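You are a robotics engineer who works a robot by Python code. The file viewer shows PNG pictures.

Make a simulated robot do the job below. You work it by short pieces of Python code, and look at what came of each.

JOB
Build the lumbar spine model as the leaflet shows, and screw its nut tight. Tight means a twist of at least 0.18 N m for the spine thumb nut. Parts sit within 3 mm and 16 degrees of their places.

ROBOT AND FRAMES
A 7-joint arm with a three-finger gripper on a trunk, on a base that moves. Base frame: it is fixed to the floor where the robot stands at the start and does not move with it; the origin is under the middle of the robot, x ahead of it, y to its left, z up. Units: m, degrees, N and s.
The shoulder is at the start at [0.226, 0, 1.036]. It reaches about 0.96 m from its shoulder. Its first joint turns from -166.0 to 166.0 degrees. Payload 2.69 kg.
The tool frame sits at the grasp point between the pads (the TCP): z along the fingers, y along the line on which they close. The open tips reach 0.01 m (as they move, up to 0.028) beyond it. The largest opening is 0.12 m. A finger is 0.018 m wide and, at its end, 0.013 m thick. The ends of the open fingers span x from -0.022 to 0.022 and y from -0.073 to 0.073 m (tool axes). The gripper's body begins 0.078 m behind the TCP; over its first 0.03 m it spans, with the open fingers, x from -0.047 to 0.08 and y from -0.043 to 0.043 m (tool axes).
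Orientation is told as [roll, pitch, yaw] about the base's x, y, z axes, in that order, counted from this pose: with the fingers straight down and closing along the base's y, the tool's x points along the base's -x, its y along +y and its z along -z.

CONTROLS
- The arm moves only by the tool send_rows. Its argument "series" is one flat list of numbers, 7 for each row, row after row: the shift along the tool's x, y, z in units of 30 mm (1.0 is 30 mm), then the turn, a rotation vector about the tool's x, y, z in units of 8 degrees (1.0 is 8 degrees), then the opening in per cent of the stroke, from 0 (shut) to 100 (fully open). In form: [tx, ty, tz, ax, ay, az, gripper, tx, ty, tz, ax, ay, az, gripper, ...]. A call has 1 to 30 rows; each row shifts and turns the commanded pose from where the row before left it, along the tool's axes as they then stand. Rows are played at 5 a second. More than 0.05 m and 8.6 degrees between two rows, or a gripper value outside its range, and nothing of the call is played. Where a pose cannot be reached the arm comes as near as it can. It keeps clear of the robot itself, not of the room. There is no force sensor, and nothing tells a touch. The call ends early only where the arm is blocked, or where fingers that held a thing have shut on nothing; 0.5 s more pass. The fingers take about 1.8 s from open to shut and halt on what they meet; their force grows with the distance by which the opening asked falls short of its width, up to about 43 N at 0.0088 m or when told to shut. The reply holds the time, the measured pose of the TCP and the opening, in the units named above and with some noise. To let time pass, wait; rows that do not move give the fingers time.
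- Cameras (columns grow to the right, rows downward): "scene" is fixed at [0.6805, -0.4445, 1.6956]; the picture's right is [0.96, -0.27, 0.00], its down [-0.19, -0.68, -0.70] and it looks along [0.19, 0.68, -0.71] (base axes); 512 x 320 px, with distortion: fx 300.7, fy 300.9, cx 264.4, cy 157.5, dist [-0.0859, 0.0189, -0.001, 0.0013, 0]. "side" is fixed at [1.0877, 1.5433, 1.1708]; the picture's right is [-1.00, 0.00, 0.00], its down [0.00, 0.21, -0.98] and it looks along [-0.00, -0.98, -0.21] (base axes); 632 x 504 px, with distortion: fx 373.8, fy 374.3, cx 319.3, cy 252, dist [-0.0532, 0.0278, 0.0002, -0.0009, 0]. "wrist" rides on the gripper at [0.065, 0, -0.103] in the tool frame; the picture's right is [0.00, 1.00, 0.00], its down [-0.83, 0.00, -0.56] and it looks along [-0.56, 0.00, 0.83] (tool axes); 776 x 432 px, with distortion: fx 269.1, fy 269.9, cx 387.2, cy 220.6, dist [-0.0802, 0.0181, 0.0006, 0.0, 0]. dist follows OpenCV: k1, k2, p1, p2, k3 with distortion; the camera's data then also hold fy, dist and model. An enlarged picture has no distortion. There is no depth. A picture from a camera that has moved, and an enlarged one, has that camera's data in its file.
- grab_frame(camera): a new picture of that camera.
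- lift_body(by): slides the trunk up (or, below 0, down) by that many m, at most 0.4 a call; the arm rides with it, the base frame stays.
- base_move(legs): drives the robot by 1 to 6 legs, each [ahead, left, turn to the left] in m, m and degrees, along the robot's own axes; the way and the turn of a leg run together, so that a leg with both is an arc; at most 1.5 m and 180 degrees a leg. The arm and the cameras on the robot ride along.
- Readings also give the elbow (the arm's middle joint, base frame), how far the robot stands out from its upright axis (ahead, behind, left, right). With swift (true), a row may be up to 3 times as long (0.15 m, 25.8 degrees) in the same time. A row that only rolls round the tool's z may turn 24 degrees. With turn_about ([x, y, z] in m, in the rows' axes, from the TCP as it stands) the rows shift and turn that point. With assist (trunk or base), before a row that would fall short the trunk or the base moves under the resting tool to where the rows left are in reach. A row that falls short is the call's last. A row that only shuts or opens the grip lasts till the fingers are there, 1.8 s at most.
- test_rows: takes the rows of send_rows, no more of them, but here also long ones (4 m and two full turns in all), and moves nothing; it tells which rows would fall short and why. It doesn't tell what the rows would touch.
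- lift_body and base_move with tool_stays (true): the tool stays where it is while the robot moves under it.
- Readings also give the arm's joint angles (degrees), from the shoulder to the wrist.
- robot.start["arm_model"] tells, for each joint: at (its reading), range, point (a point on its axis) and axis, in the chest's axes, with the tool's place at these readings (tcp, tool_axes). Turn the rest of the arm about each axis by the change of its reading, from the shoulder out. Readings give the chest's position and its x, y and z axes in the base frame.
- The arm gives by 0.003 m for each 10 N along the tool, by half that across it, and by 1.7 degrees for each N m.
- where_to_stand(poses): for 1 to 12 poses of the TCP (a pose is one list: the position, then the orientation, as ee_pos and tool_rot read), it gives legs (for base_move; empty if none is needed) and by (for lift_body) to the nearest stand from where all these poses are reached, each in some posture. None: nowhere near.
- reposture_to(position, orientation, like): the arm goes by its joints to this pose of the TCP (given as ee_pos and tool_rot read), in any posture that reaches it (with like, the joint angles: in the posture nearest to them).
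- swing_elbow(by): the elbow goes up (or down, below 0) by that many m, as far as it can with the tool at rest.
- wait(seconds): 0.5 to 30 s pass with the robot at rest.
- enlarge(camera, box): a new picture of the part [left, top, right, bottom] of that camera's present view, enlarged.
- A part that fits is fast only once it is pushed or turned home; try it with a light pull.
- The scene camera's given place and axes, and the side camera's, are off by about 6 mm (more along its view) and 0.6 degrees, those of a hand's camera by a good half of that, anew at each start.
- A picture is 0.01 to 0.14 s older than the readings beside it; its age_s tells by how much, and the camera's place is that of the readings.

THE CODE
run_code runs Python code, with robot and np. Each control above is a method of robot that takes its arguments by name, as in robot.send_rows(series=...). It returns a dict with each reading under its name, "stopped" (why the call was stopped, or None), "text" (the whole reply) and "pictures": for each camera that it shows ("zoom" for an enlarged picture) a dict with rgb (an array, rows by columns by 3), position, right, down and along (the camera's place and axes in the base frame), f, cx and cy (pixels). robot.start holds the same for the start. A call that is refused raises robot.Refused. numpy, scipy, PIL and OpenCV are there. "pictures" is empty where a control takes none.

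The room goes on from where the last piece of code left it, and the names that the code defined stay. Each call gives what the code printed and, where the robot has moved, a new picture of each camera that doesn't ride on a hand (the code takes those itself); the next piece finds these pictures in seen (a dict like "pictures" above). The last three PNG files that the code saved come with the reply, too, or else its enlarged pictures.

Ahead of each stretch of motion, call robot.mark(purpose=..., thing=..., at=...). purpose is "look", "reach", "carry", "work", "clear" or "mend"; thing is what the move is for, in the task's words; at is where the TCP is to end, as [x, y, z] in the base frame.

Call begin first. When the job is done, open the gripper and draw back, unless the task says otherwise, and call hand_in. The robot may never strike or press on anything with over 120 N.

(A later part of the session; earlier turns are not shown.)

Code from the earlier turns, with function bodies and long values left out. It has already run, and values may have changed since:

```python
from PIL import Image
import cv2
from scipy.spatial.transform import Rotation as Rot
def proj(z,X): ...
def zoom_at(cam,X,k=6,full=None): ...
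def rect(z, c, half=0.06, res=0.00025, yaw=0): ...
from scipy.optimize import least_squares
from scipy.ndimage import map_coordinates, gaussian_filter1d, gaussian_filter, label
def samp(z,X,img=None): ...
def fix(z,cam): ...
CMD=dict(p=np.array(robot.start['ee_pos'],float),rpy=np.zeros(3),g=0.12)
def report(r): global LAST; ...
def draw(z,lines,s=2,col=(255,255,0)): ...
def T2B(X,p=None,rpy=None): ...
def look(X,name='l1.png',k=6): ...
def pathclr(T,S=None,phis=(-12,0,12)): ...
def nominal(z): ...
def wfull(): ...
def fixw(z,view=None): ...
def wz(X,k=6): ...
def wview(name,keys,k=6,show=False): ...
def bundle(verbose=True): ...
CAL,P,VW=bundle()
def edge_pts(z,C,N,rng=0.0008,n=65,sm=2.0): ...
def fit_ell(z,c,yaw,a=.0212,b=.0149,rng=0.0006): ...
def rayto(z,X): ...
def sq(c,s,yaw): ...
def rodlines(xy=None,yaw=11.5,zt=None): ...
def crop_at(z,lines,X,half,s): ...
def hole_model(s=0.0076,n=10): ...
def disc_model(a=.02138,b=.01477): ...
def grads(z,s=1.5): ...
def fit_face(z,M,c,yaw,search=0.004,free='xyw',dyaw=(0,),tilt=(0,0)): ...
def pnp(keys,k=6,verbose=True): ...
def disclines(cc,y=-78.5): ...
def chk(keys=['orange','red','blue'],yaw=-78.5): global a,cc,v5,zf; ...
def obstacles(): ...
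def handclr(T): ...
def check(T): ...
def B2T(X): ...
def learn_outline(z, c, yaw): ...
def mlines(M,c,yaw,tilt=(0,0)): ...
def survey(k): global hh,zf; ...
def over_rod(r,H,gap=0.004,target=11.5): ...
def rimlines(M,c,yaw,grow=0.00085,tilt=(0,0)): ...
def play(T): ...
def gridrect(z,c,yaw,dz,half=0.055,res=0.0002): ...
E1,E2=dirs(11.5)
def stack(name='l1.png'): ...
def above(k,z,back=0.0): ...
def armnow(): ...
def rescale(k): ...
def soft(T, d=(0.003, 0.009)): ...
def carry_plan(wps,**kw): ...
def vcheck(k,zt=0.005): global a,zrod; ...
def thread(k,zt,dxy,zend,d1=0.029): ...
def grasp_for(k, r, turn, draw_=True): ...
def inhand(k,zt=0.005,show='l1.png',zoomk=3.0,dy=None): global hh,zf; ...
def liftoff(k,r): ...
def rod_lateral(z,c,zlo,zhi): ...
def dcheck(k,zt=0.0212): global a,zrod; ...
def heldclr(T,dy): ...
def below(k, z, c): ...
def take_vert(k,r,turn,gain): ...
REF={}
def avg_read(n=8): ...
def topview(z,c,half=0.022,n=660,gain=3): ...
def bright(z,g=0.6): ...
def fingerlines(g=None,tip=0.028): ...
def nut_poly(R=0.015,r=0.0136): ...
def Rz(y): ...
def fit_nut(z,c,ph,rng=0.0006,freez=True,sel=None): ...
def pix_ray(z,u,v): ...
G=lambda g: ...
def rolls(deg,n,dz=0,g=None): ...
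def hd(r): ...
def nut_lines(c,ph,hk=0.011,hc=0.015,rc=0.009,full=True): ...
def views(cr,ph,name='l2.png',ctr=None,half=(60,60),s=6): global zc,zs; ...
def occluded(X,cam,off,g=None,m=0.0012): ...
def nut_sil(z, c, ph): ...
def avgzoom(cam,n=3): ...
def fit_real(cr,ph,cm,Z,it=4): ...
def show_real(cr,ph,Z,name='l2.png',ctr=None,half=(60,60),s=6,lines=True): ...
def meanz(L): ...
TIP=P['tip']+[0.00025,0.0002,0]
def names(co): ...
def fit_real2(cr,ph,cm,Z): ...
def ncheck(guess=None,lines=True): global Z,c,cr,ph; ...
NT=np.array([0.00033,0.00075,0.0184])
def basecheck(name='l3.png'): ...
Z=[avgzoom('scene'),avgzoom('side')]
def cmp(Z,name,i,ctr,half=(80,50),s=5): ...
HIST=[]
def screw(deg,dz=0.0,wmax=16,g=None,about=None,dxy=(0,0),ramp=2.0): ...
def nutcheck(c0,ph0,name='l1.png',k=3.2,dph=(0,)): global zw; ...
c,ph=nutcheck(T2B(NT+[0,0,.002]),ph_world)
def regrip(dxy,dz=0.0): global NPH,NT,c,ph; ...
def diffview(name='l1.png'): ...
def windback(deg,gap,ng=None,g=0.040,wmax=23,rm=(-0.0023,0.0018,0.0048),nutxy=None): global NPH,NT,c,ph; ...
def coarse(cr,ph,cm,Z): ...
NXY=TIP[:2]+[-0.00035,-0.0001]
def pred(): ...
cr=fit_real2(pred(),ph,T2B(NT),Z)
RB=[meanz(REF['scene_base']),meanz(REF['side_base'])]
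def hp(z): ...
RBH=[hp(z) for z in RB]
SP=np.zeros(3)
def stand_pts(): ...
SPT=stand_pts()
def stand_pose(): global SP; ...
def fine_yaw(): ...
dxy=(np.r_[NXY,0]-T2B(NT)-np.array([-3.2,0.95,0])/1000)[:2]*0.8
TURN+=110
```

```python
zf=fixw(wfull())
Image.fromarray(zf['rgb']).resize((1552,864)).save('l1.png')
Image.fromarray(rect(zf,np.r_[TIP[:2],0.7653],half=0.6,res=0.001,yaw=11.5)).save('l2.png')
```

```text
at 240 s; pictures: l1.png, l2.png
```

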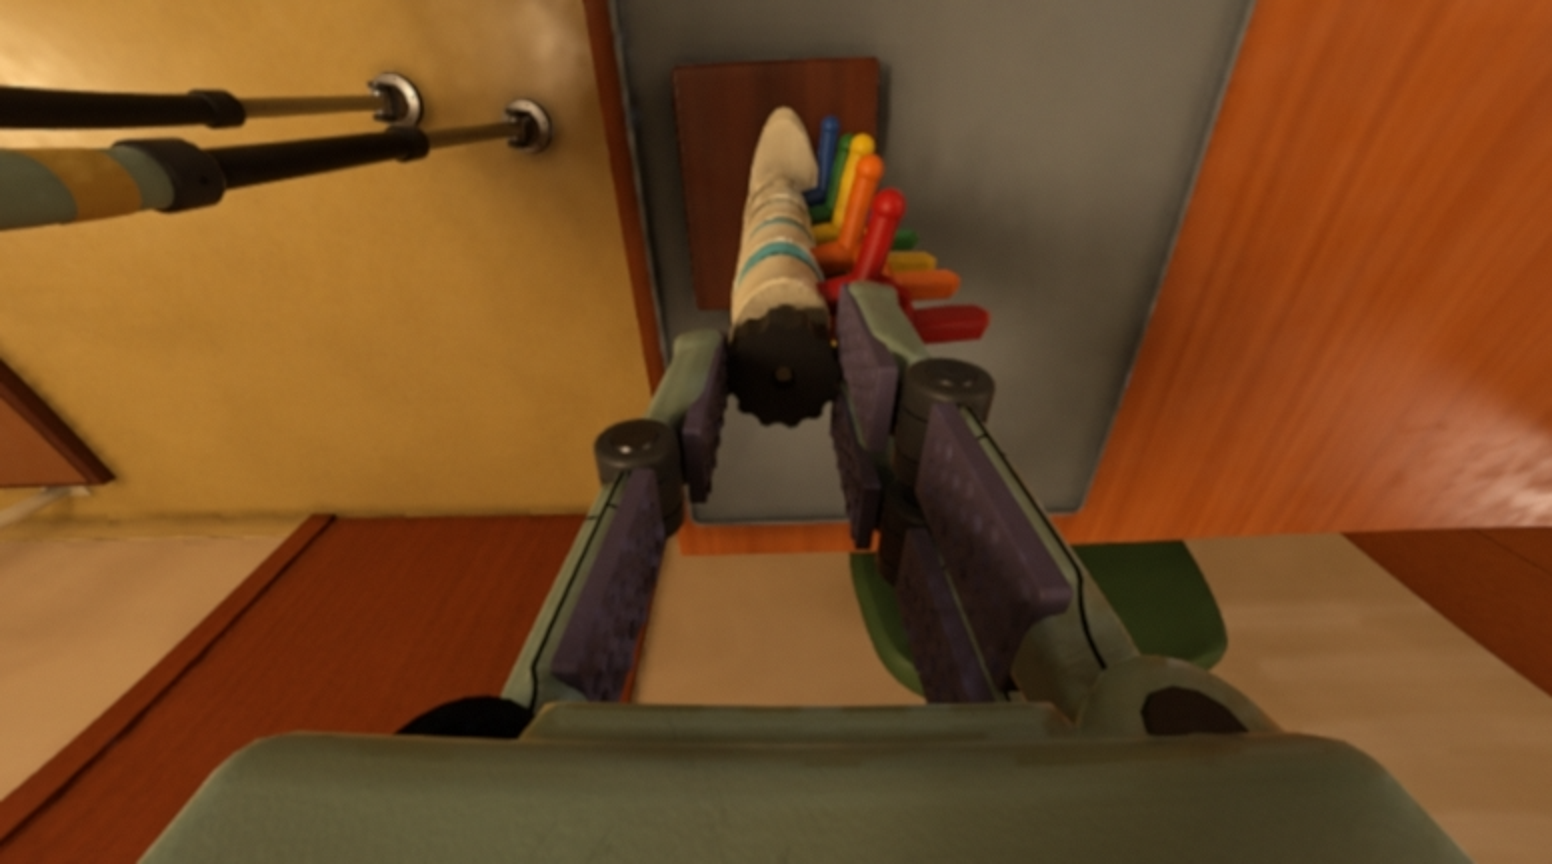

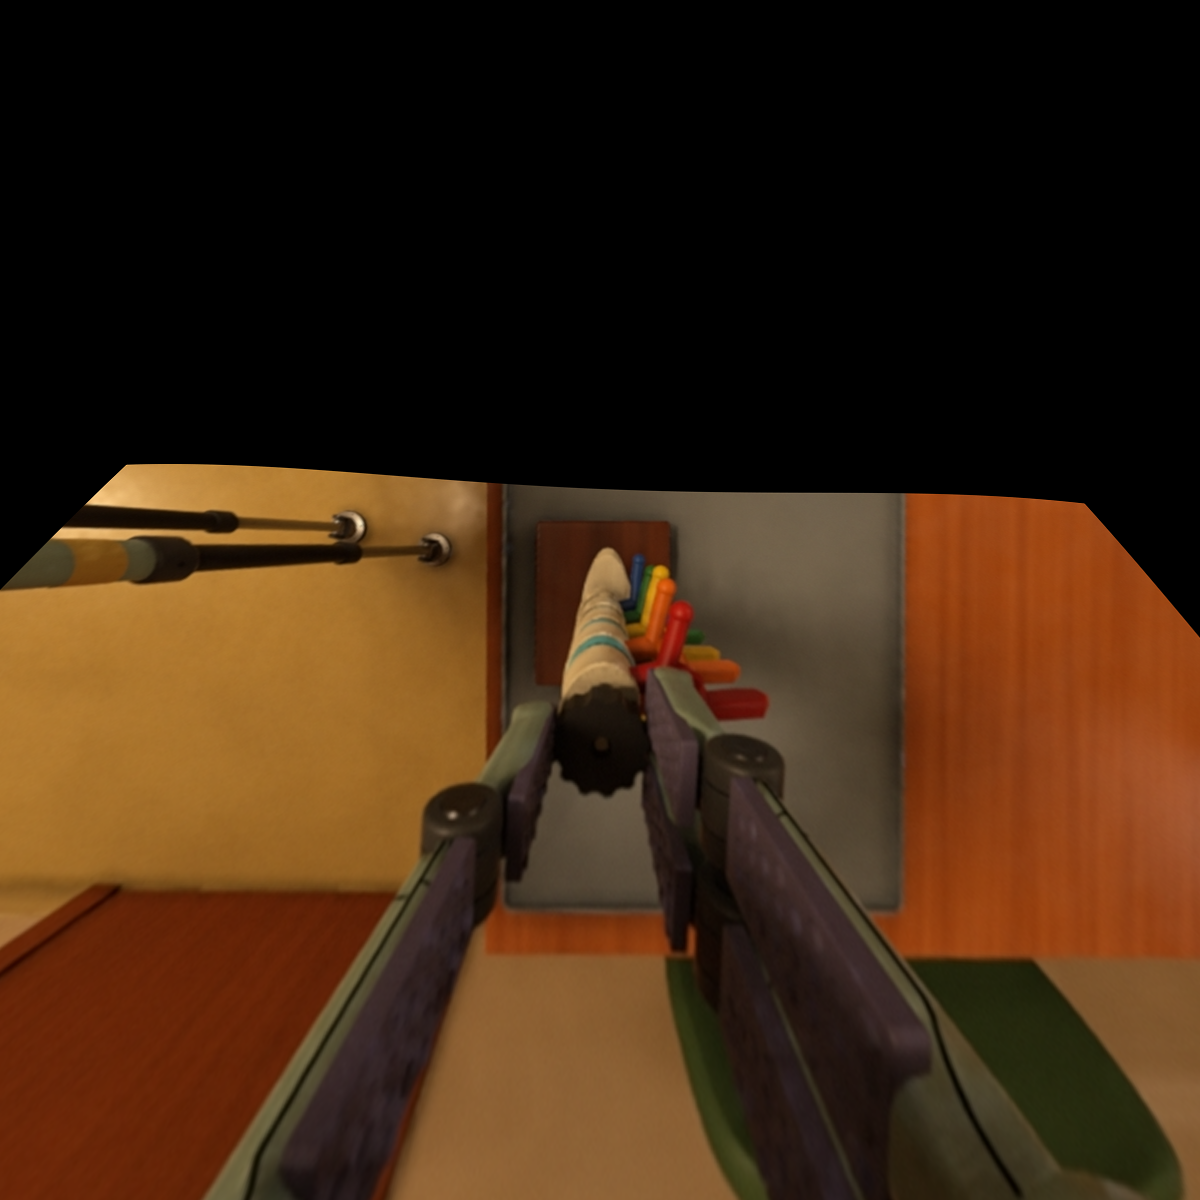

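```python
EDG=[(0,-0.1145,0.7615,(-.34,.34)),(0,0.300,0.772,(-.29,.29)),(1,-0.359,0.7615,(-.10,.75)),(1,-0.3055,0.773,(-.08,.28)),(1,0.3125,0.773,(-.08,.28)),(1,0.362,0.7615,(-.10,.75))]
GM=np.zeros((432,776),np.uint8)
for poly in[[(665,322),(730,322),(735,400),(715,505),(690,510),(690,560),(640,700),(490,705),(585,480),(585,415),(640,410)],[(830,275),(905,278),(935,350),(1002,360),(1000,430),(1150,645),(1300,690),(1300,740),(915,705),(875,560),(845,555),(822,420)],[(100,864),(230,725),(400,690),(1400,725),(1500,864)],[(725,420),(725,280),(760,95),(900,105),(1000,310),(990,350),(840,420)],[(575,330),(660,110),(800,95),(800,420),(720,420)]]:
    cv2.fillPoly(GM,[(np.array(poly)/2).astype(np.int32)],1)
GM=cv2.dilate(GM,np.ones((9,9),np.uint8))
def true_rot(name=None,n=4):
    z=meanz([fixw(wfull()) for _ in range(n)]);c0=np.r_[TIP[:2],0];data=[]
    for ax,o,zz,(a,b) in EDG:
        nn,dd=(E1,E2) if ax==0 else (E2,E1)
        C=c0+[0,0,zz]+o*nn+np.arange(a,b,0.002)[:,None]*dd;uv=proj(z,C)
        ok=((C-z['position'])@z['along']>0.2)&(uv[:,0]>8)&(uv[:,0]<767)&(uv[:,1]>8)&(uv[:,1]<423);C,uv=C[ok],uv[ok]
        C=C[GM[uv[:,1].astype(int),uv[:,0].astype(int)]==0]
        if len(C)<25: continue
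        E,st=edge_pts(z,C,np.tile(nn,(len(C),1)),0.008,65,3.0);data.append((nn,zz,E-z['position']))
    def f(x):
        R=Rot.from_rotvec(np.radians(x[:3])).as_matrix();out=[x[:2]*0.5]
        for j,(nn,zz,ray) in enumerate(data):
            r=ray@R.T;X=r*((zz-z['position'][2])/r[:,2])[:,None];out.append((X@nn-np.median(ray@nn))*1000-x[3+j])
        return np.concatenate(out)
    s=least_squares(f,np.zeros(3+len(data)),loss='soft_l1',f_scale=0.5);s=least_squares(f,s.x,loss='cauchy',f_scale=0.3)
    if name: draw(z,[d[2]+z['position'] for d in data],2).save(name)
    print('true roll,pitch,yaw error',s.x[:3].round(3),'med',np.median(abs(s.fun)).round(2),[len(d[2]) for d in data]);return s.x[:3]
TL=[]
def state():
    ncheck(pred());sp=stand_pose().copy();tr=true_rot('l1.png')
    TL.append((TURN,round(CMD['rpy'][2],1),HIST[-1][1],round(float(fine_yaw()),2),round(float(tr[2]),2),round(float(sp[2]),2),round(float((ph-CMD['rpy'][2]+15)%30-15),2)))
    print('turn, yaw, lag read, fine, true, stand yaw, nut phase');[print('  ',[float(v) for v in t]) for t in TL]
true_rot();state()
NT=np.array([0.0007,0.00033,0.0196])
screw(25,0.0004,wmax=8);TURN+=25
state()
```

```text
true roll,pitch,yaw error [-0.374  0.134  0.161] med 0.3 [55, 194, 281, 62]
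nut in tool [ 1.2   0.34 18.93] phase rel 10.72 err 0.053
real nut: off rod mm [-0.42 -0.35] gap to L1 0.99 n [140, 147] real-model [-3.2  0.7  4.4]
stand dx,dy mm, yaw deg [-0.06 -0.02 -0.03] rms 0.044
true roll,pitch,yaw error [-0.356  0.115  0.179] med 0.28 [55, 194, 281, 62]
turn, yaw, lag read, fine, true, stand yaw, nut phase
   [1067.0, -81.0, -0.1, 0.17, 0.18, -0.03, 10.72]
t 240.9 stop None pos [0.7577, 0.3255, 1.0753] err mm [-3.2  0.9  4.3] rot [-0.2, 0.2, -105.8] cmd [   0.    0. -106.] open 0.0285 
  q [76.9, 114.4, -62.0, 111.4, -55.7, 104.3, -28.9] elbow [0.4938, 0.1004, 1.2022] chest [0.2917, 0.4059, 1.0379]
yaw lag 0.2 [0.0, -150.0]
nut in tool [ 0.41  0.37 20.09] phase rel 10.58 err 0.045
real nut: off rod mm [-0.33 -1.28] gap to L1 1.14 n [116, 187] real-model [-3.1 -0.4  4.7]
stand dx,dy mm, yaw deg [-0.03 -0.05 -0.08] rms 0.055
true roll,pitch,yaw error [ 0.135 -0.118  0.488] med 0.16 [157, 130, 209, 85]
turn, yaw, lag read, fine, true, stand yaw, nut phase
   [1067.0, -81.0, -0.1, 0.17, 0.18, -0.03, 10.72]
   [1092.0, -106.0, 0.2, 0.45, 0.49, -0.08, 10.58]
at 241 s; pictures: scene, side, l2.png, l1.png
```

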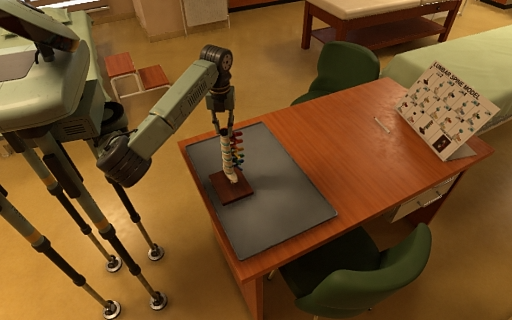

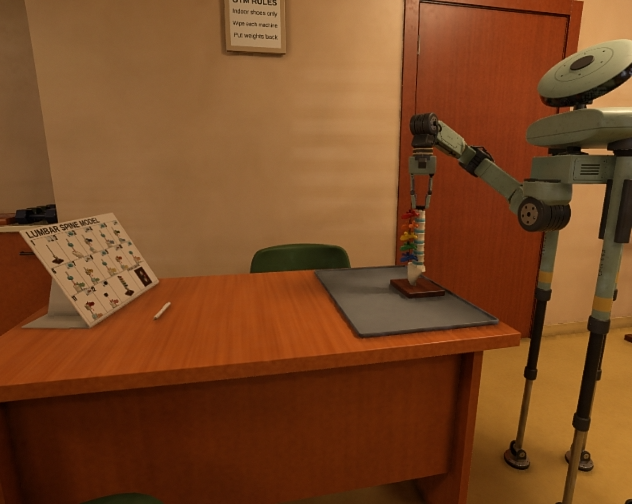

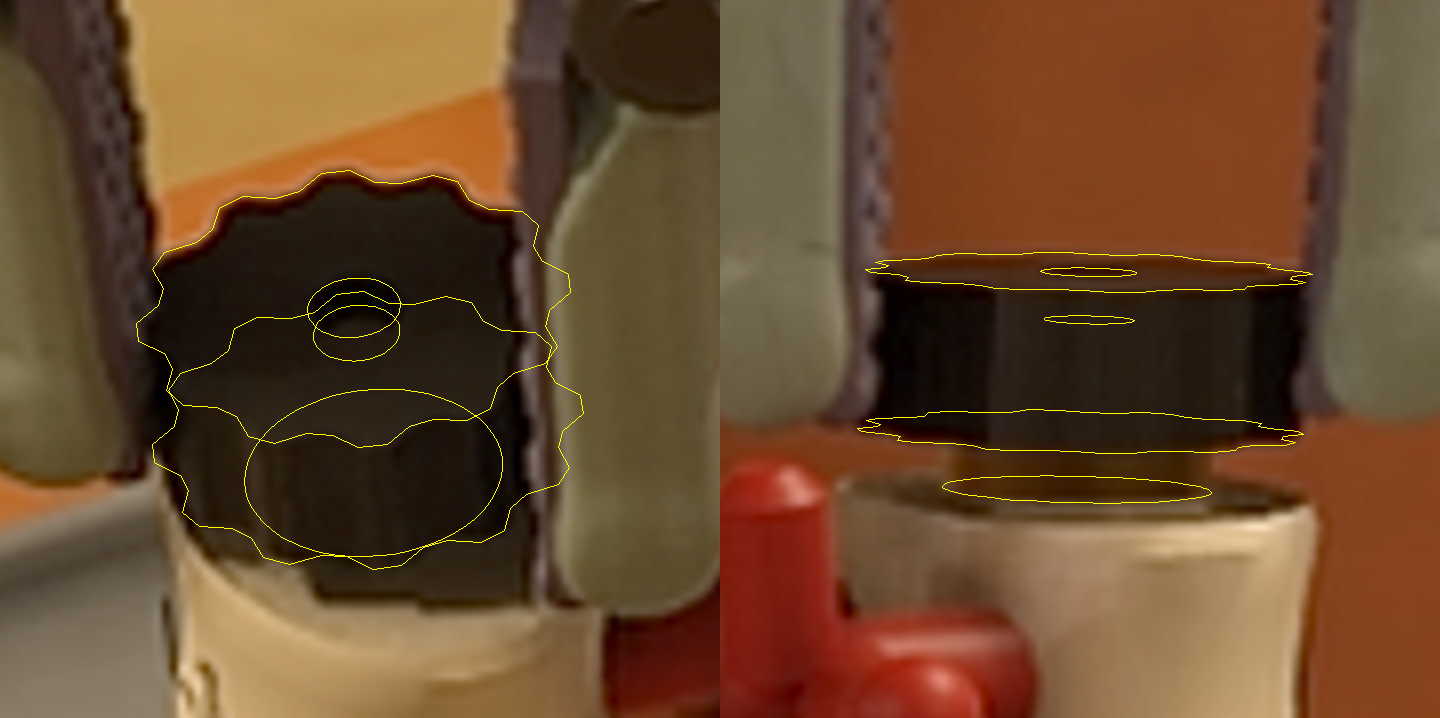

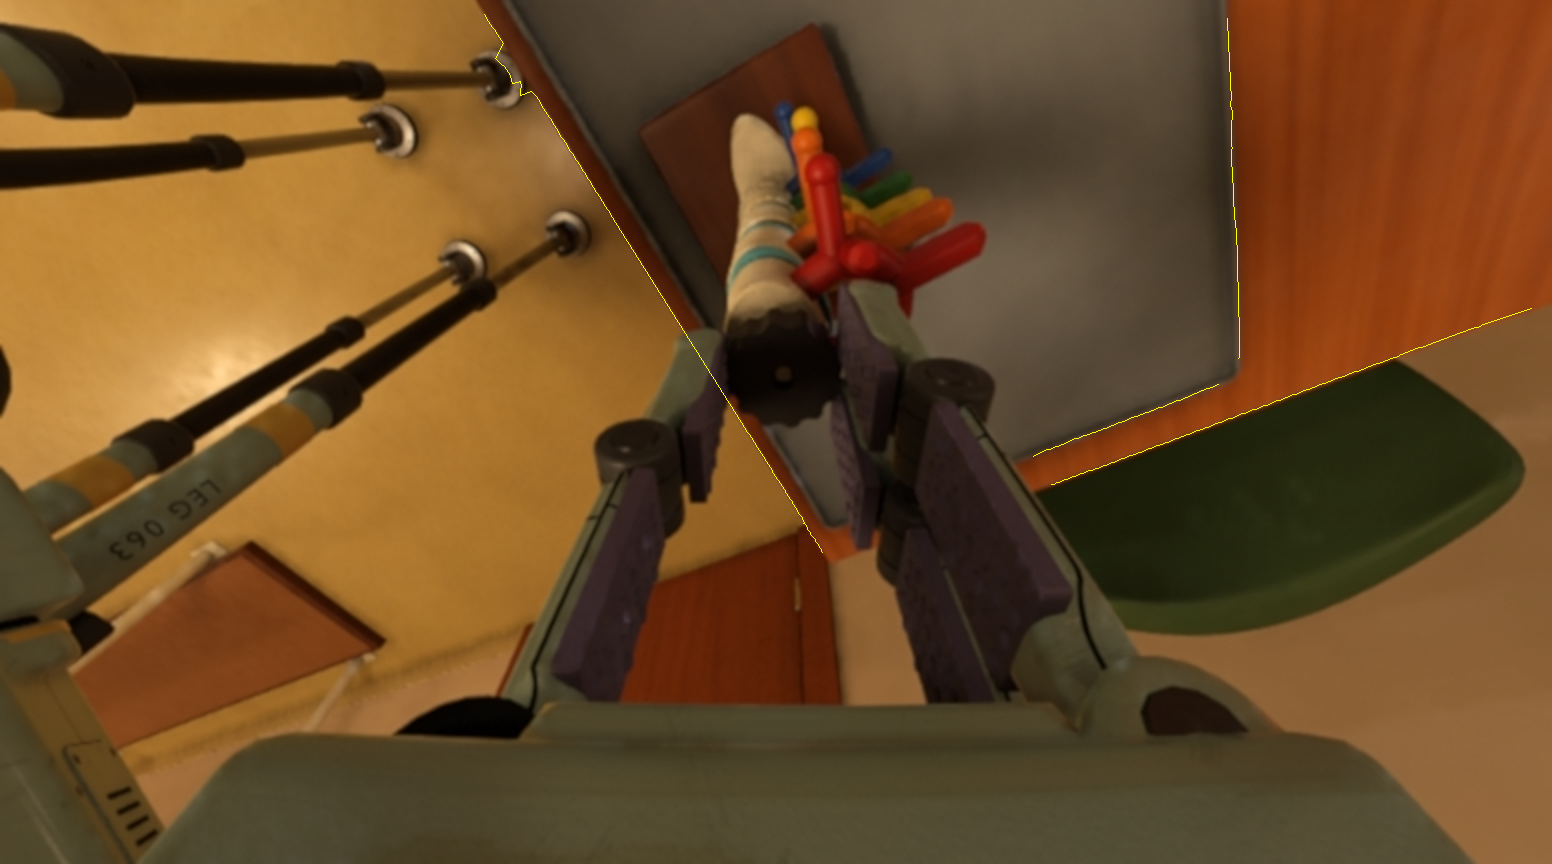

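```python
screw(8,0.0015,wmax=3,dxy=(0,0.0006),ramp=1.0);TURN+=8
state()
```

```text
t 242.1 stop None pos [0.7581, 0.3259, 1.0742] err mm [-2.7  0.6  4.7] rot [-0.1, -0.1, -114.1] cmd [   0.    0. -114.] open 0.0285 
  q [76.9, 114.7, -61.9, 111.5, -55.6, 104.2, -20.5] elbow [0.4956, 0.1029, 1.2011] chest [0.2929, 0.4068, 1.0368]
yaw lag -0.1 [0.0, -150.0]
nut in tool [ 0.59  0.41 19.79] phase rel 10.42 err 0.05
real nut: off rod mm [-0.55 -0.44] gap to L1 0.88 n [109, 189] real-model [-3.3 -0.1  5.9]
stand dx,dy mm, yaw deg [-0.05 -0.05 -0.02] rms 0.044
true roll,pitch,yaw error [ 0.363  0.431 -0.069] med 0.12 [122, 108, 203, 107]
turn, yaw, lag read, fine, true, stand yaw, nut phase
   [1067.0, -81.0, -0.1, 0.17, 0.18, -0.03, 10.72]
   [1092.0, -106.0, 0.2, 0.45, 0.49, -0.08, 10.58]
   [1100.0, -114.0, -0.1, 0.18, -0.07, -0.02, 10.42]
at 242 s; pictures: scene, side, l2.png, l1.png
```

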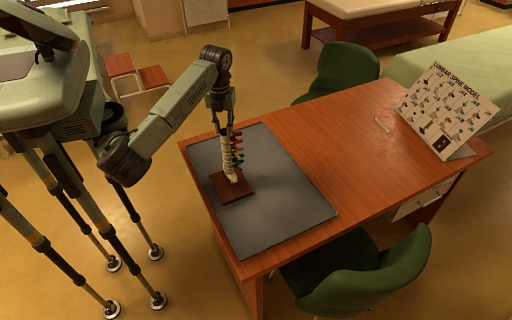

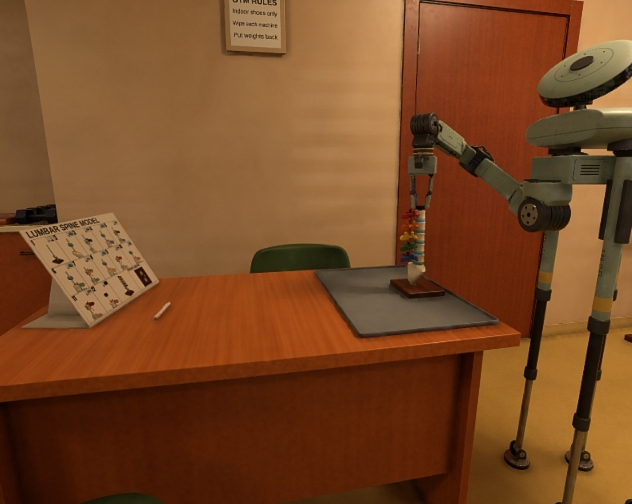

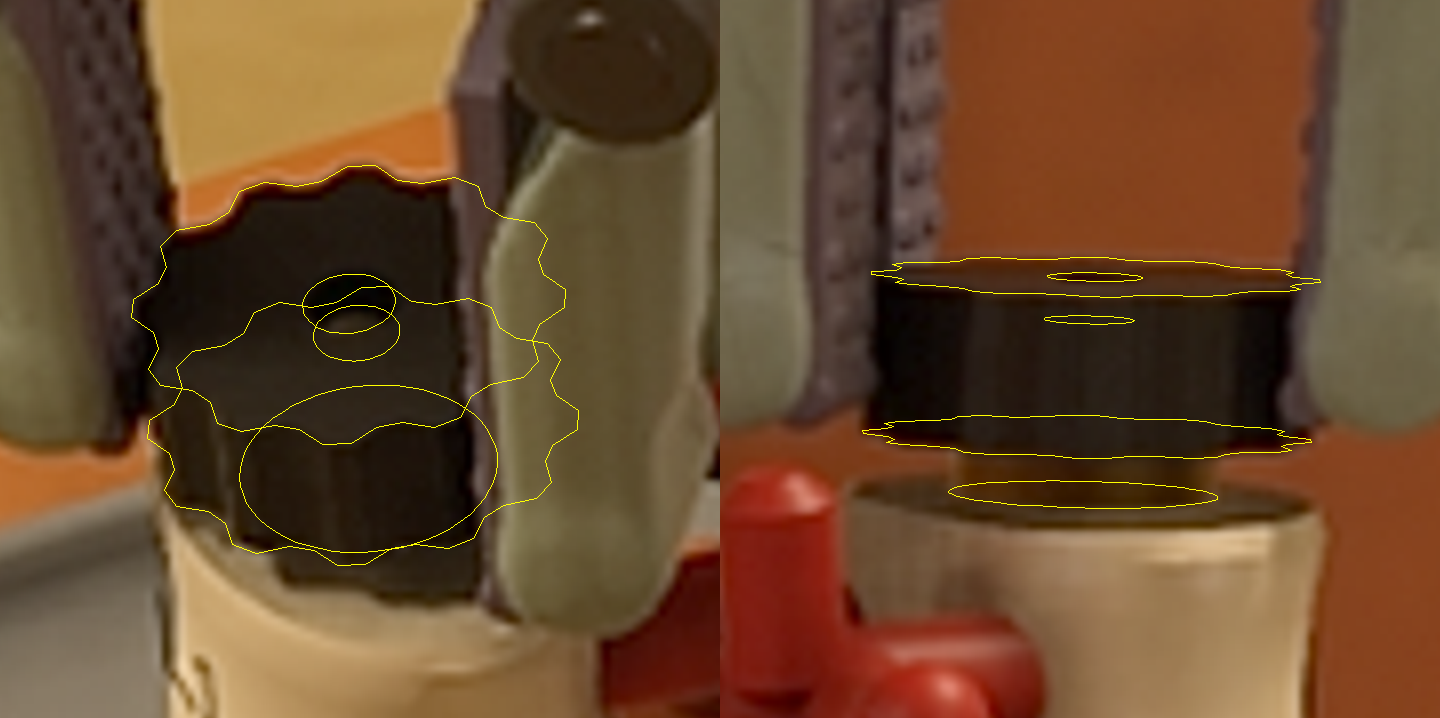

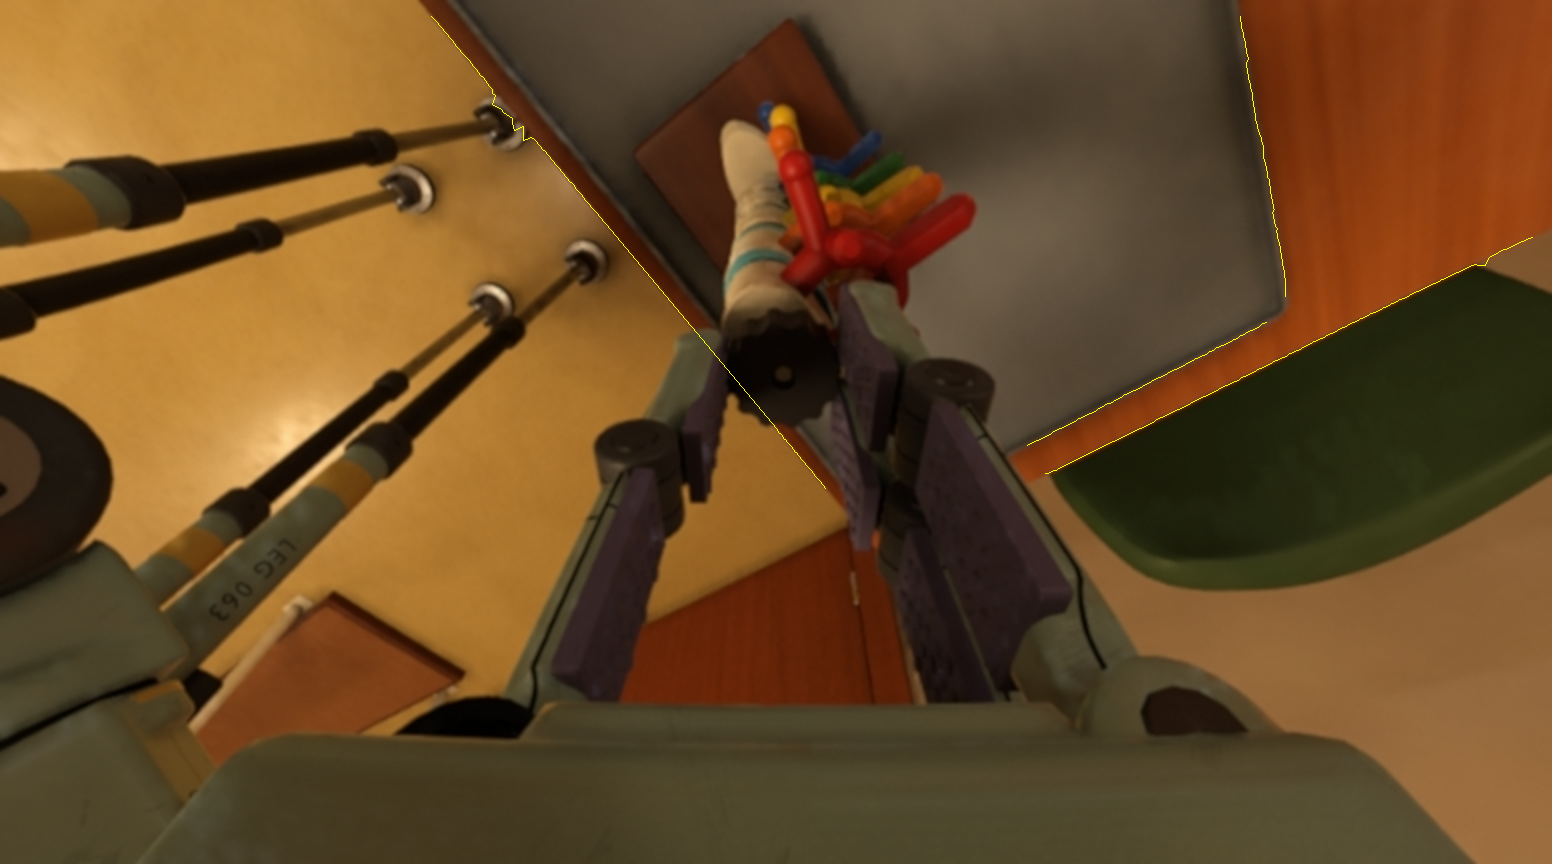

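```python
WF=[]
_state=state
def state():
    _state();WF.append((TURN,meanz([fixw(wfull()) for _ in range(4)]),dict(LAST),Z))
WF.append((TURN,meanz([fixw(wfull()) for _ in range(4)]),dict(LAST),Z))
screw(25,0.0001,wmax=7,ramp=1.5);TURN+=25
state()
```

```text
t 243.5 stop None pos [0.7582, 0.326, 1.0741] err mm [-2.5  0.4  4.7] rot [-0.1, 0.0, -138.8] cmd [   0.    0. -139.] open 0.0285 
  q [77.0, 114.9, -62.1, 111.8, -55.6, 103.8, 4.2] elbow [0.4916, 0.0997, 1.2016] chest [0.293, 0.4056, 1.0386]
yaw lag 0.2 [0.0, -180.0]
nut in tool [ 0.62  0.38 19.75] phase rel 10.57 err 0.041
real nut: off rod mm [-0.52 -0.36] gap to L1 0.82 n [54, 165] real-model [-3.3 -0.1  6. ]
stand dx,dy mm, yaw deg [-0.08 -0.05 -0.01] rms 0.046
true roll,pitch,yaw error [ 5.22   4.772 -2.347] med 0.14 [120, 211, 175]
turn, yaw, lag read, fine, true, stand yaw, nut phase
   [1067.0, -81.0, -0.1, 0.17, 0.18, -0.03, 10.72]
   [1092.0, -106.0, 0.2, 0.45, 0.49, -0.08, 10.58]
   [1100.0, -114.0, -0.1, 0.18, -0.07, -0.02, 10.42]
   [1125.0, -139.0, 0.2, 0.37, -2.35, -0.01, 10.57]
at 244 s; pictures: scene, side, l2.png, l1.png
```

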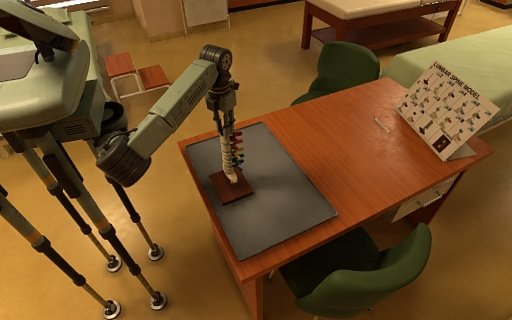

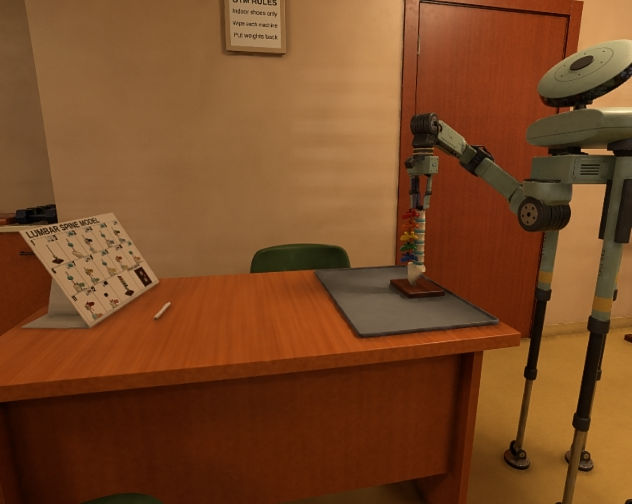

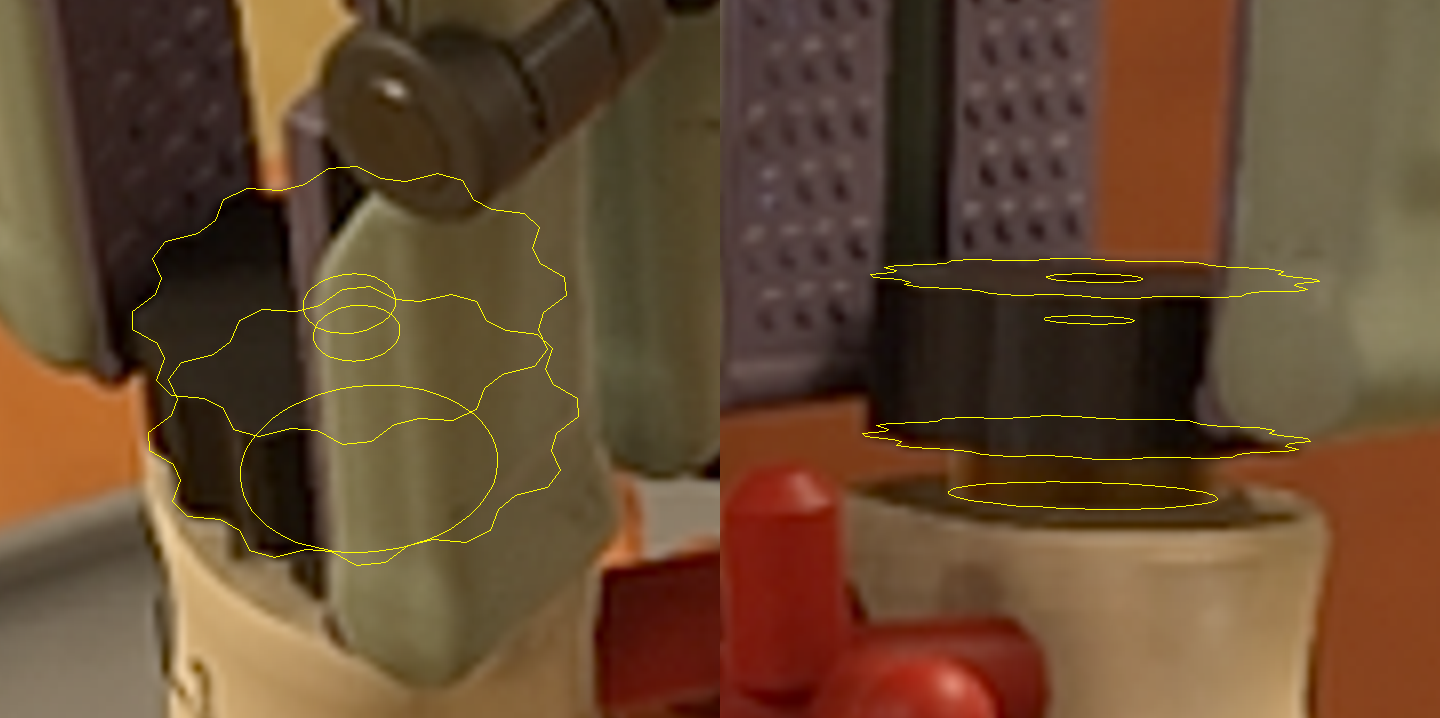

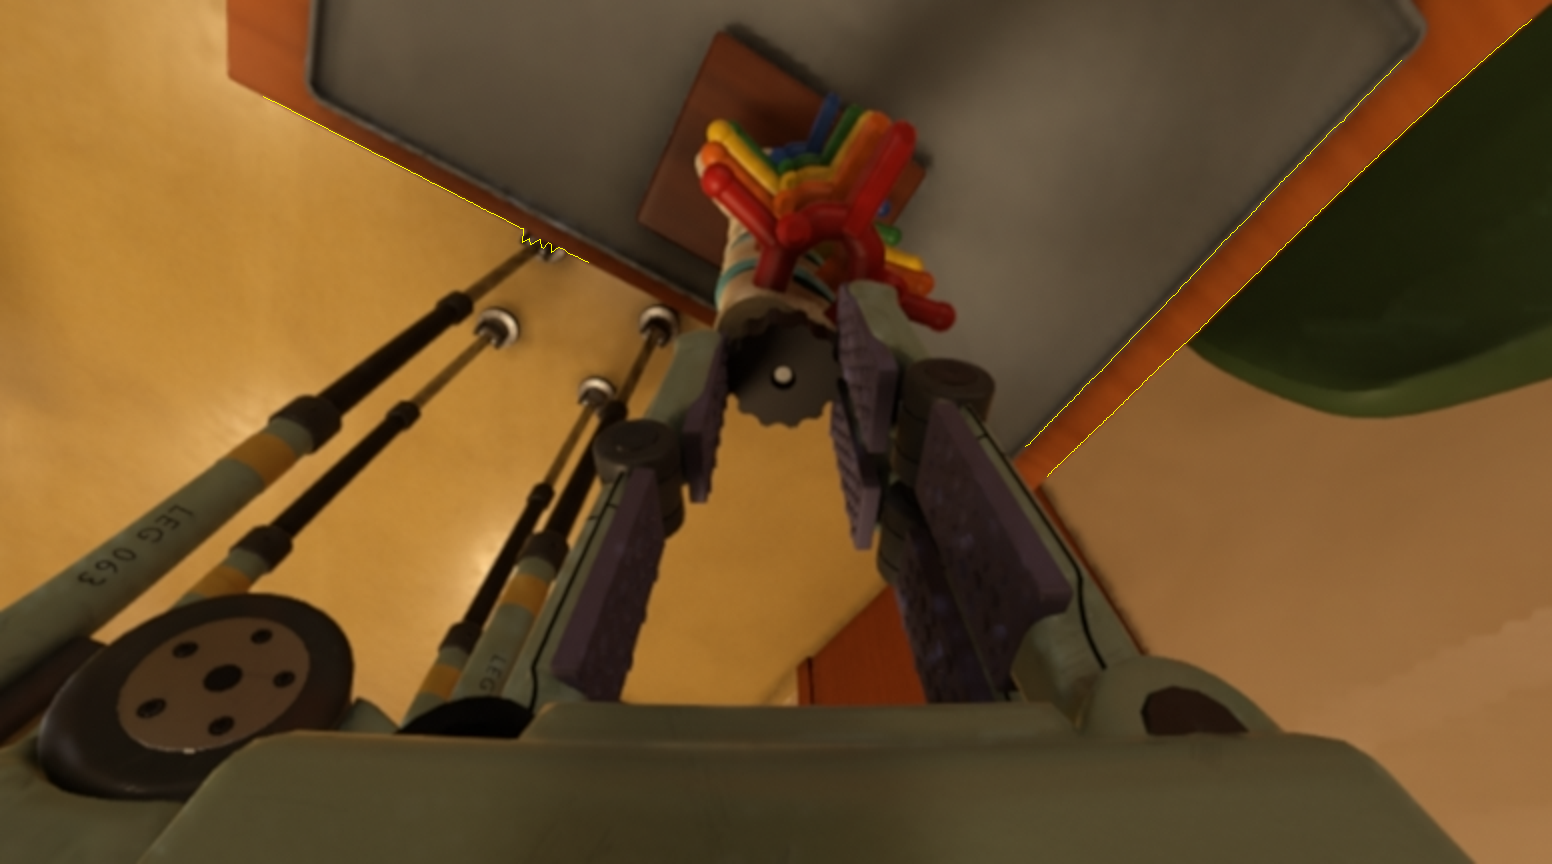

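```python
screw(25,0.0001,wmax=7,ramp=1.5);TURN+=25
state()
```

```text
t 244.9 stop None pos [0.7583, 0.326, 1.0741] err mm [-2.4  0.   4.8] rot [0.0, 0.1, -163.9] cmd [   0.    0. -164.] open 0.0285 
  q [76.2, 113.4, -61.4, 111.8, -56.6, 105.1, 30.3] elbow [0.5004, 0.1006, 1.1972] chest [0.2927, 0.4057, 1.0388]
yaw lag 0.1 [10.0, -200.0]
nut in tool [ 0.24  0.43 20.24] phase rel 10.51 err 0.042
real nut: off rod mm [-0.47 -0.07] gap to L1 0.72 n [0, 88] real-model [-3.2  0.2  6. ]
stand dx,dy mm, yaw deg [-0.09 -0.06 -0.01] rms 0.045
true roll,pitch,yaw error [-0.34   0.148  0.339] med 0.13 [153, 123, 110, 85, 94]
turn, yaw, lag read, fine, true, stand yaw, nut phase
   [1067.0, -81.0, -0.1, 0.17, 0.18, -0.03, 10.72]
   [1092.0, -106.0, 0.2, 0.45, 0.49, -0.08, 10.58]
   [1100.0, -114.0, -0.1, 0.18, -0.07, -0.02, 10.42]
   [1125.0, -139.0, 0.2, 0.37, -2.35, -0.01, 10.57]
   [1150.0, -164.0, 0.1, 0.3, 0.34, -0.01, 10.51]
at 245 s; pictures: scene, side, l2.png, l1.png
```

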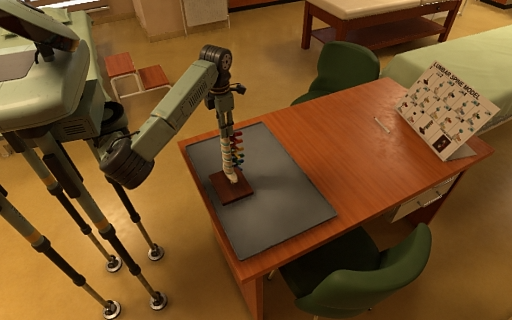

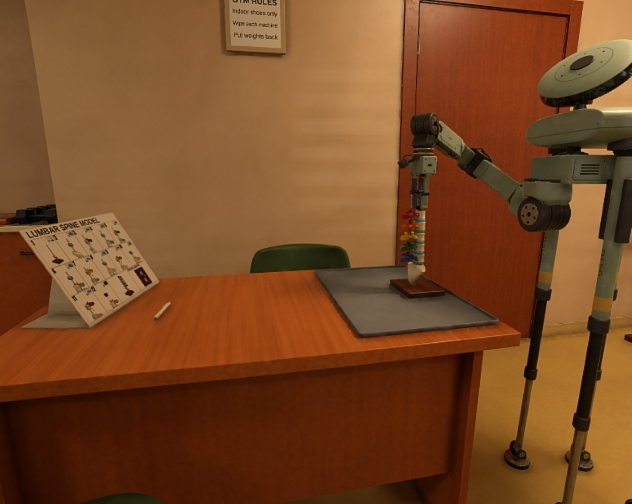

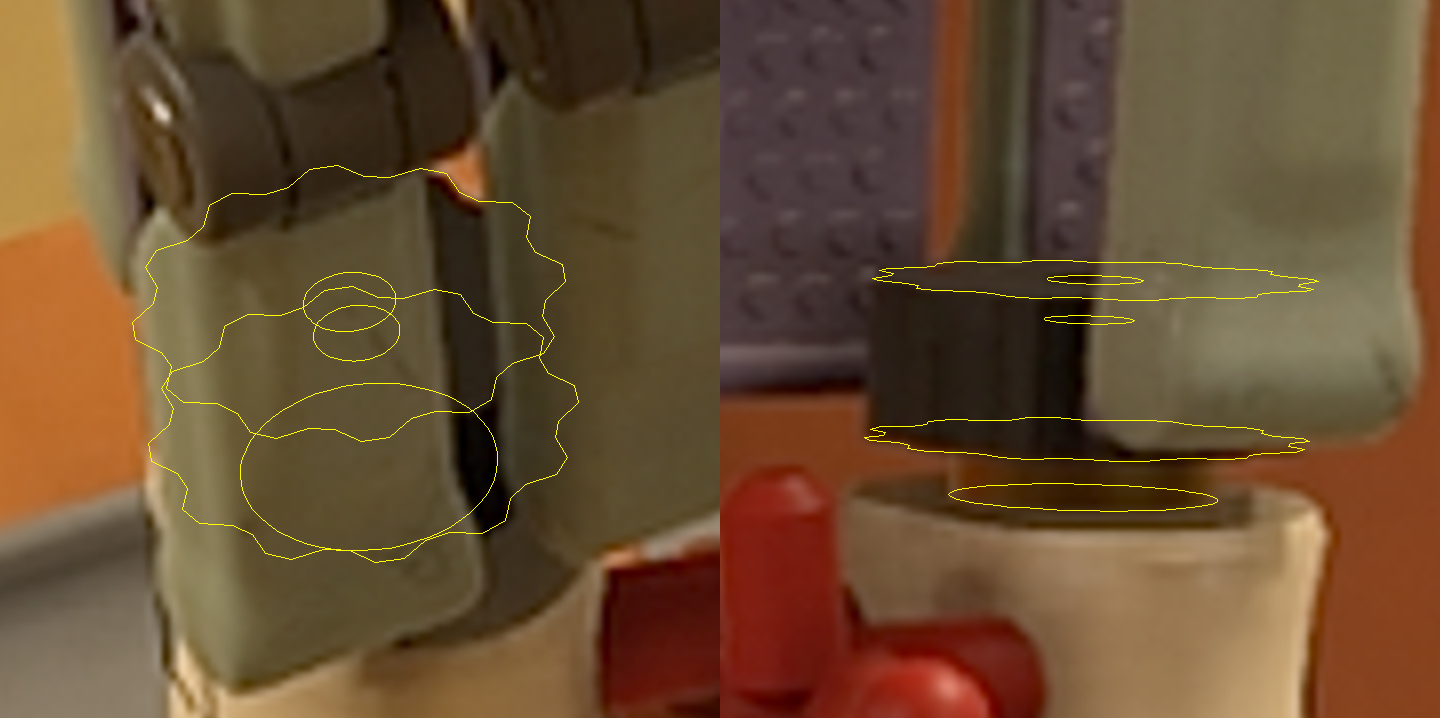

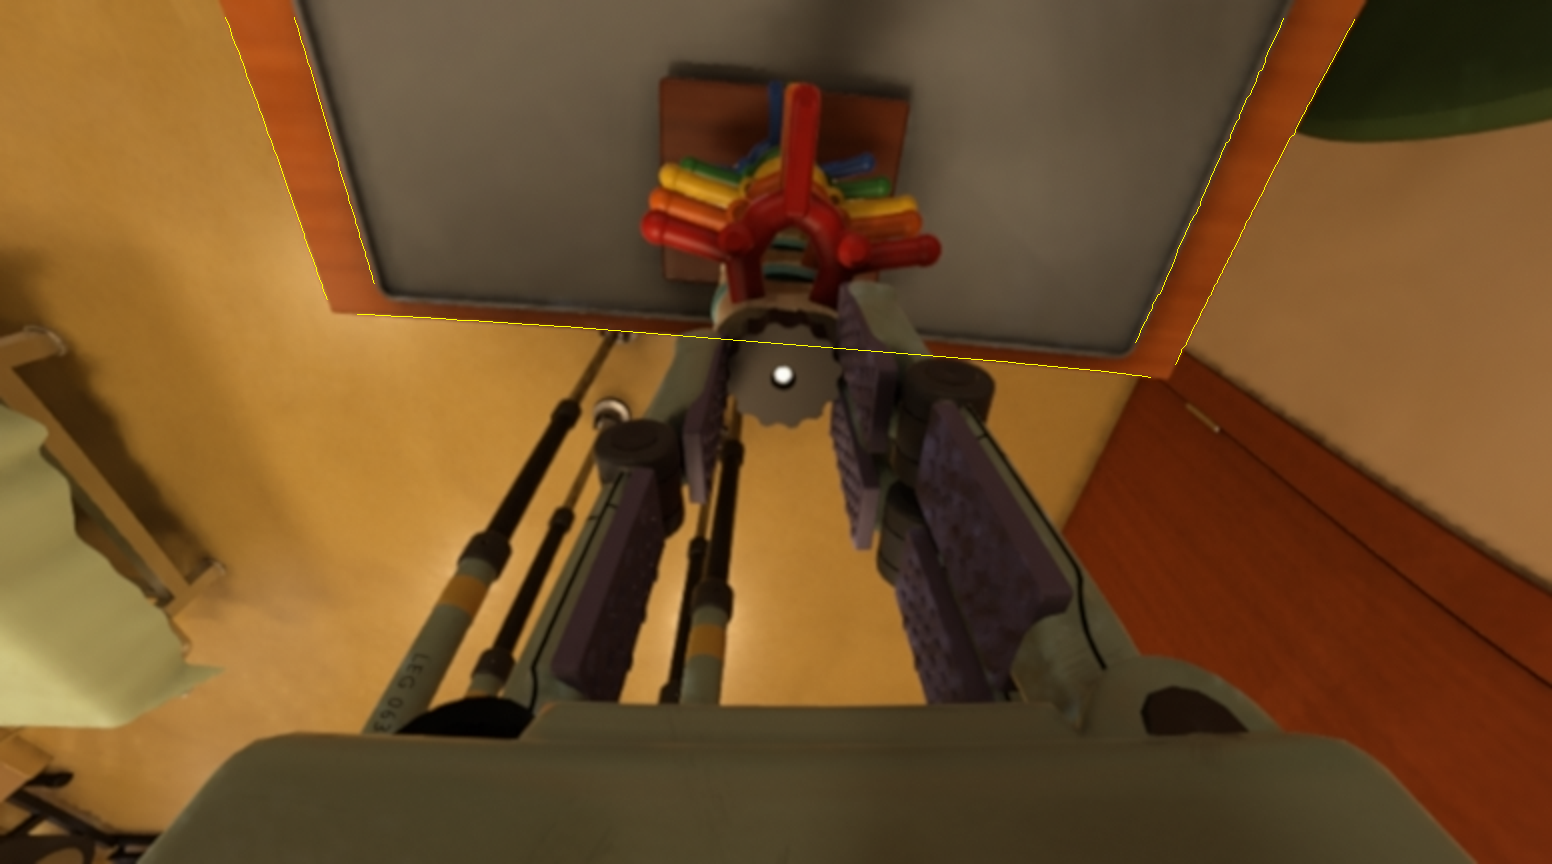

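```python
import io,contextlib
def quiet(f,*a,**k):
    b=io.StringIO()
    with contextlib.redirect_stdout(b): f(*a,**k)
    print('\n'.join(l for l in b.getvalue().splitlines() if l.startswith(('real','stand','nut','true'))))
while CMD['rpy'][2]>-280:
    screw(26,0.00008,wmax=7,ramp=1.5);TURN+=26
    quiet(state);t=TL[-1];print('==>',[float(v) for v in t])
    if t[2]>0.35 or abs(t[5])>0.15 or abs(t[6]-10.55)>0.35: break
```

```text
t 246.3 stop None pos [0.758, 0.3259, 1.074] err mm [-2.8 -0.4  4.7] rot [-0.1, 0.3, 170.0] cmd [   0.    0. -190.] open 0.0285 
  q [77.7, 115.6, -62.3, 112.0, -55.4, 102.9, 54.8] elbow [0.4882, 0.103, 1.209] chest [0.2928, 0.4058, 1.0387]
yaw lag -0.0 [0.0, -230.0]
nut in tool [ 0.47  0.39 19.84] phase rel 10.63 err 0.04
real nut: off rod mm [-0.42 -0.09] gap to L1 0.69 n [0, 129] real-model [-3.2  0.2  6. ]
stand dx,dy mm, yaw deg [-0.11 -0.04 -0.02] rms 0.047
true roll,pitch,yaw error [ 0.488 -0.235  0.064] med 0.12 [150, 43, 42, 163, 183]
==> [1176.0, -190.0, -0.0, 0.24, 0.06, -0.02, 10.63]
t 247.7 stop None pos [0.758, 0.3258, 1.074] err mm [-3.  -0.7  4.8] rot [-0.2, 0.4, 144.2] cmd [   0.    0. -216.] open 0.0285 
  q [77.0, 114.4, -61.7, 112.1, -56.2, 104.0, 81.5] elbow [0.4953, 0.1005, 1.2029] chest [0.2927, 0.4057, 1.0387]
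yaw lag 0.2 [0.0, -260.0]
nut in tool [ 0.23  0.35 20.21] phase rel 10.86 err 0.043
real nut: off rod mm [-0.8  -0.05] gap to L1 0.65 n [27, 122] real-model [-3.6  0.2  6.1]
stand dx,dy mm, yaw deg [-0.13 -0.04 -0.02] rms 0.047
true roll,pitch,yaw error [-0.084  0.015  0.388] med 0.15 [96, 83, 153, 234]
==> [1202.0, -216.0, 0.2, 0.44, 0.39, -0.02, 10.86]
t 249.0 stop None pos [0.7584, 0.3258, 1.0738] err mm [-3.  -0.8  4.7] rot [-0.1, 0.3, 117.9] cmd [   0.    0. -242.] open 0.0285 
  q [76.9, 114.8, -61.9, 111.9, -56.0, 104.0, 107.6] elbow [0.496, 0.1021, 1.2027] chest [0.2926, 0.4044, 1.0376]
yaw lag -0.1 [0.0, -280.0]
nut in tool [ 0.29  0.36 20.12] phase rel 10.83 err 0.042
real nut: off rod mm [-0.53 -0.31] gap to L1 0.51 n [105, 84] real-model [-3.3 -0.   6. ]
stand dx,dy mm, yaw deg [-0.13 -0.03 -0.03] rms 0.047
true roll,pitch,yaw error [-0.012  0.082  0.154] med 0.2 [104, 158, 115, 298]
==> [1228.0, -242.0, -0.1, 0.19, 0.15, -0.03, 10.83]
t 250.3 stop None pos [0.7584, 0.3258, 1.0738] err mm [-3.3 -0.7  4.8] rot [-0.1, 0.4, 92.0] cmd [   0.    0. -268.] open 0.0285 
  q [76.1, 113.7, -61.3, 111.9, -56.7, 105.2, 134.3] elbow [0.4977, 0.1031, 1.1983] chest [0.2928, 0.4044, 1.0376]
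yaw lag -0.0 [10.0, -310.0]
nut in tool [ 0.29  0.38 20.19] phase rel 10.74 err 0.047
real nut: off rod mm [-0.42 -0.17] gap to L1 0.52 n [123, 122] real-model [-3.2  0.1  6.1]
stand dx,dy mm, yaw deg [-0.13 -0.01 -0.04] rms 0.046
true roll,pitch,yaw error [-0.502 -0.08   0.13 ] med 0.2 [44, 226, 67, 273]
==> [1254.0, -268.0, -0.0, 0.2, 0.13, -0.04, 10.74]
t 252.0 stop None pos [0.7583, 0.3256, 1.0737] err mm [-3.7 -0.7  4.8] rot [-0.2, 0.4, 65.8] cmd [   0.    0. -294.] open 0.0285 
  q [77.2, 115.4, -62.5, 111.8, -55.6, 103.5, 159.2] elbow [0.4923, 0.1051, 1.2065] chest [0.2921, 0.4062, 1.0393]
yaw lag -0.2 [0.0, -330.0]
nut in tool [ 0.34  0.35 20.08] phase rel 10.79 err 0.056
real nut: off rod mm [-0.53 -0.31] gap to L1 0.41 n [110, 120] real-model [-3.3 -0.   6.1]
stand dx,dy mm, yaw deg [-0.14 -0.03 -0.03] rms 0.045
true roll,pitch,yaw error [-0.319 -0.028  0.161] med 0.14 [192, 201, 31, 74, 157]
==> [1280.0, -294.0, -0.2, 0.07, 0.16, -0.03, 10.79]
at 252 s; pictures: scene, side, l2.png, l1.png
```

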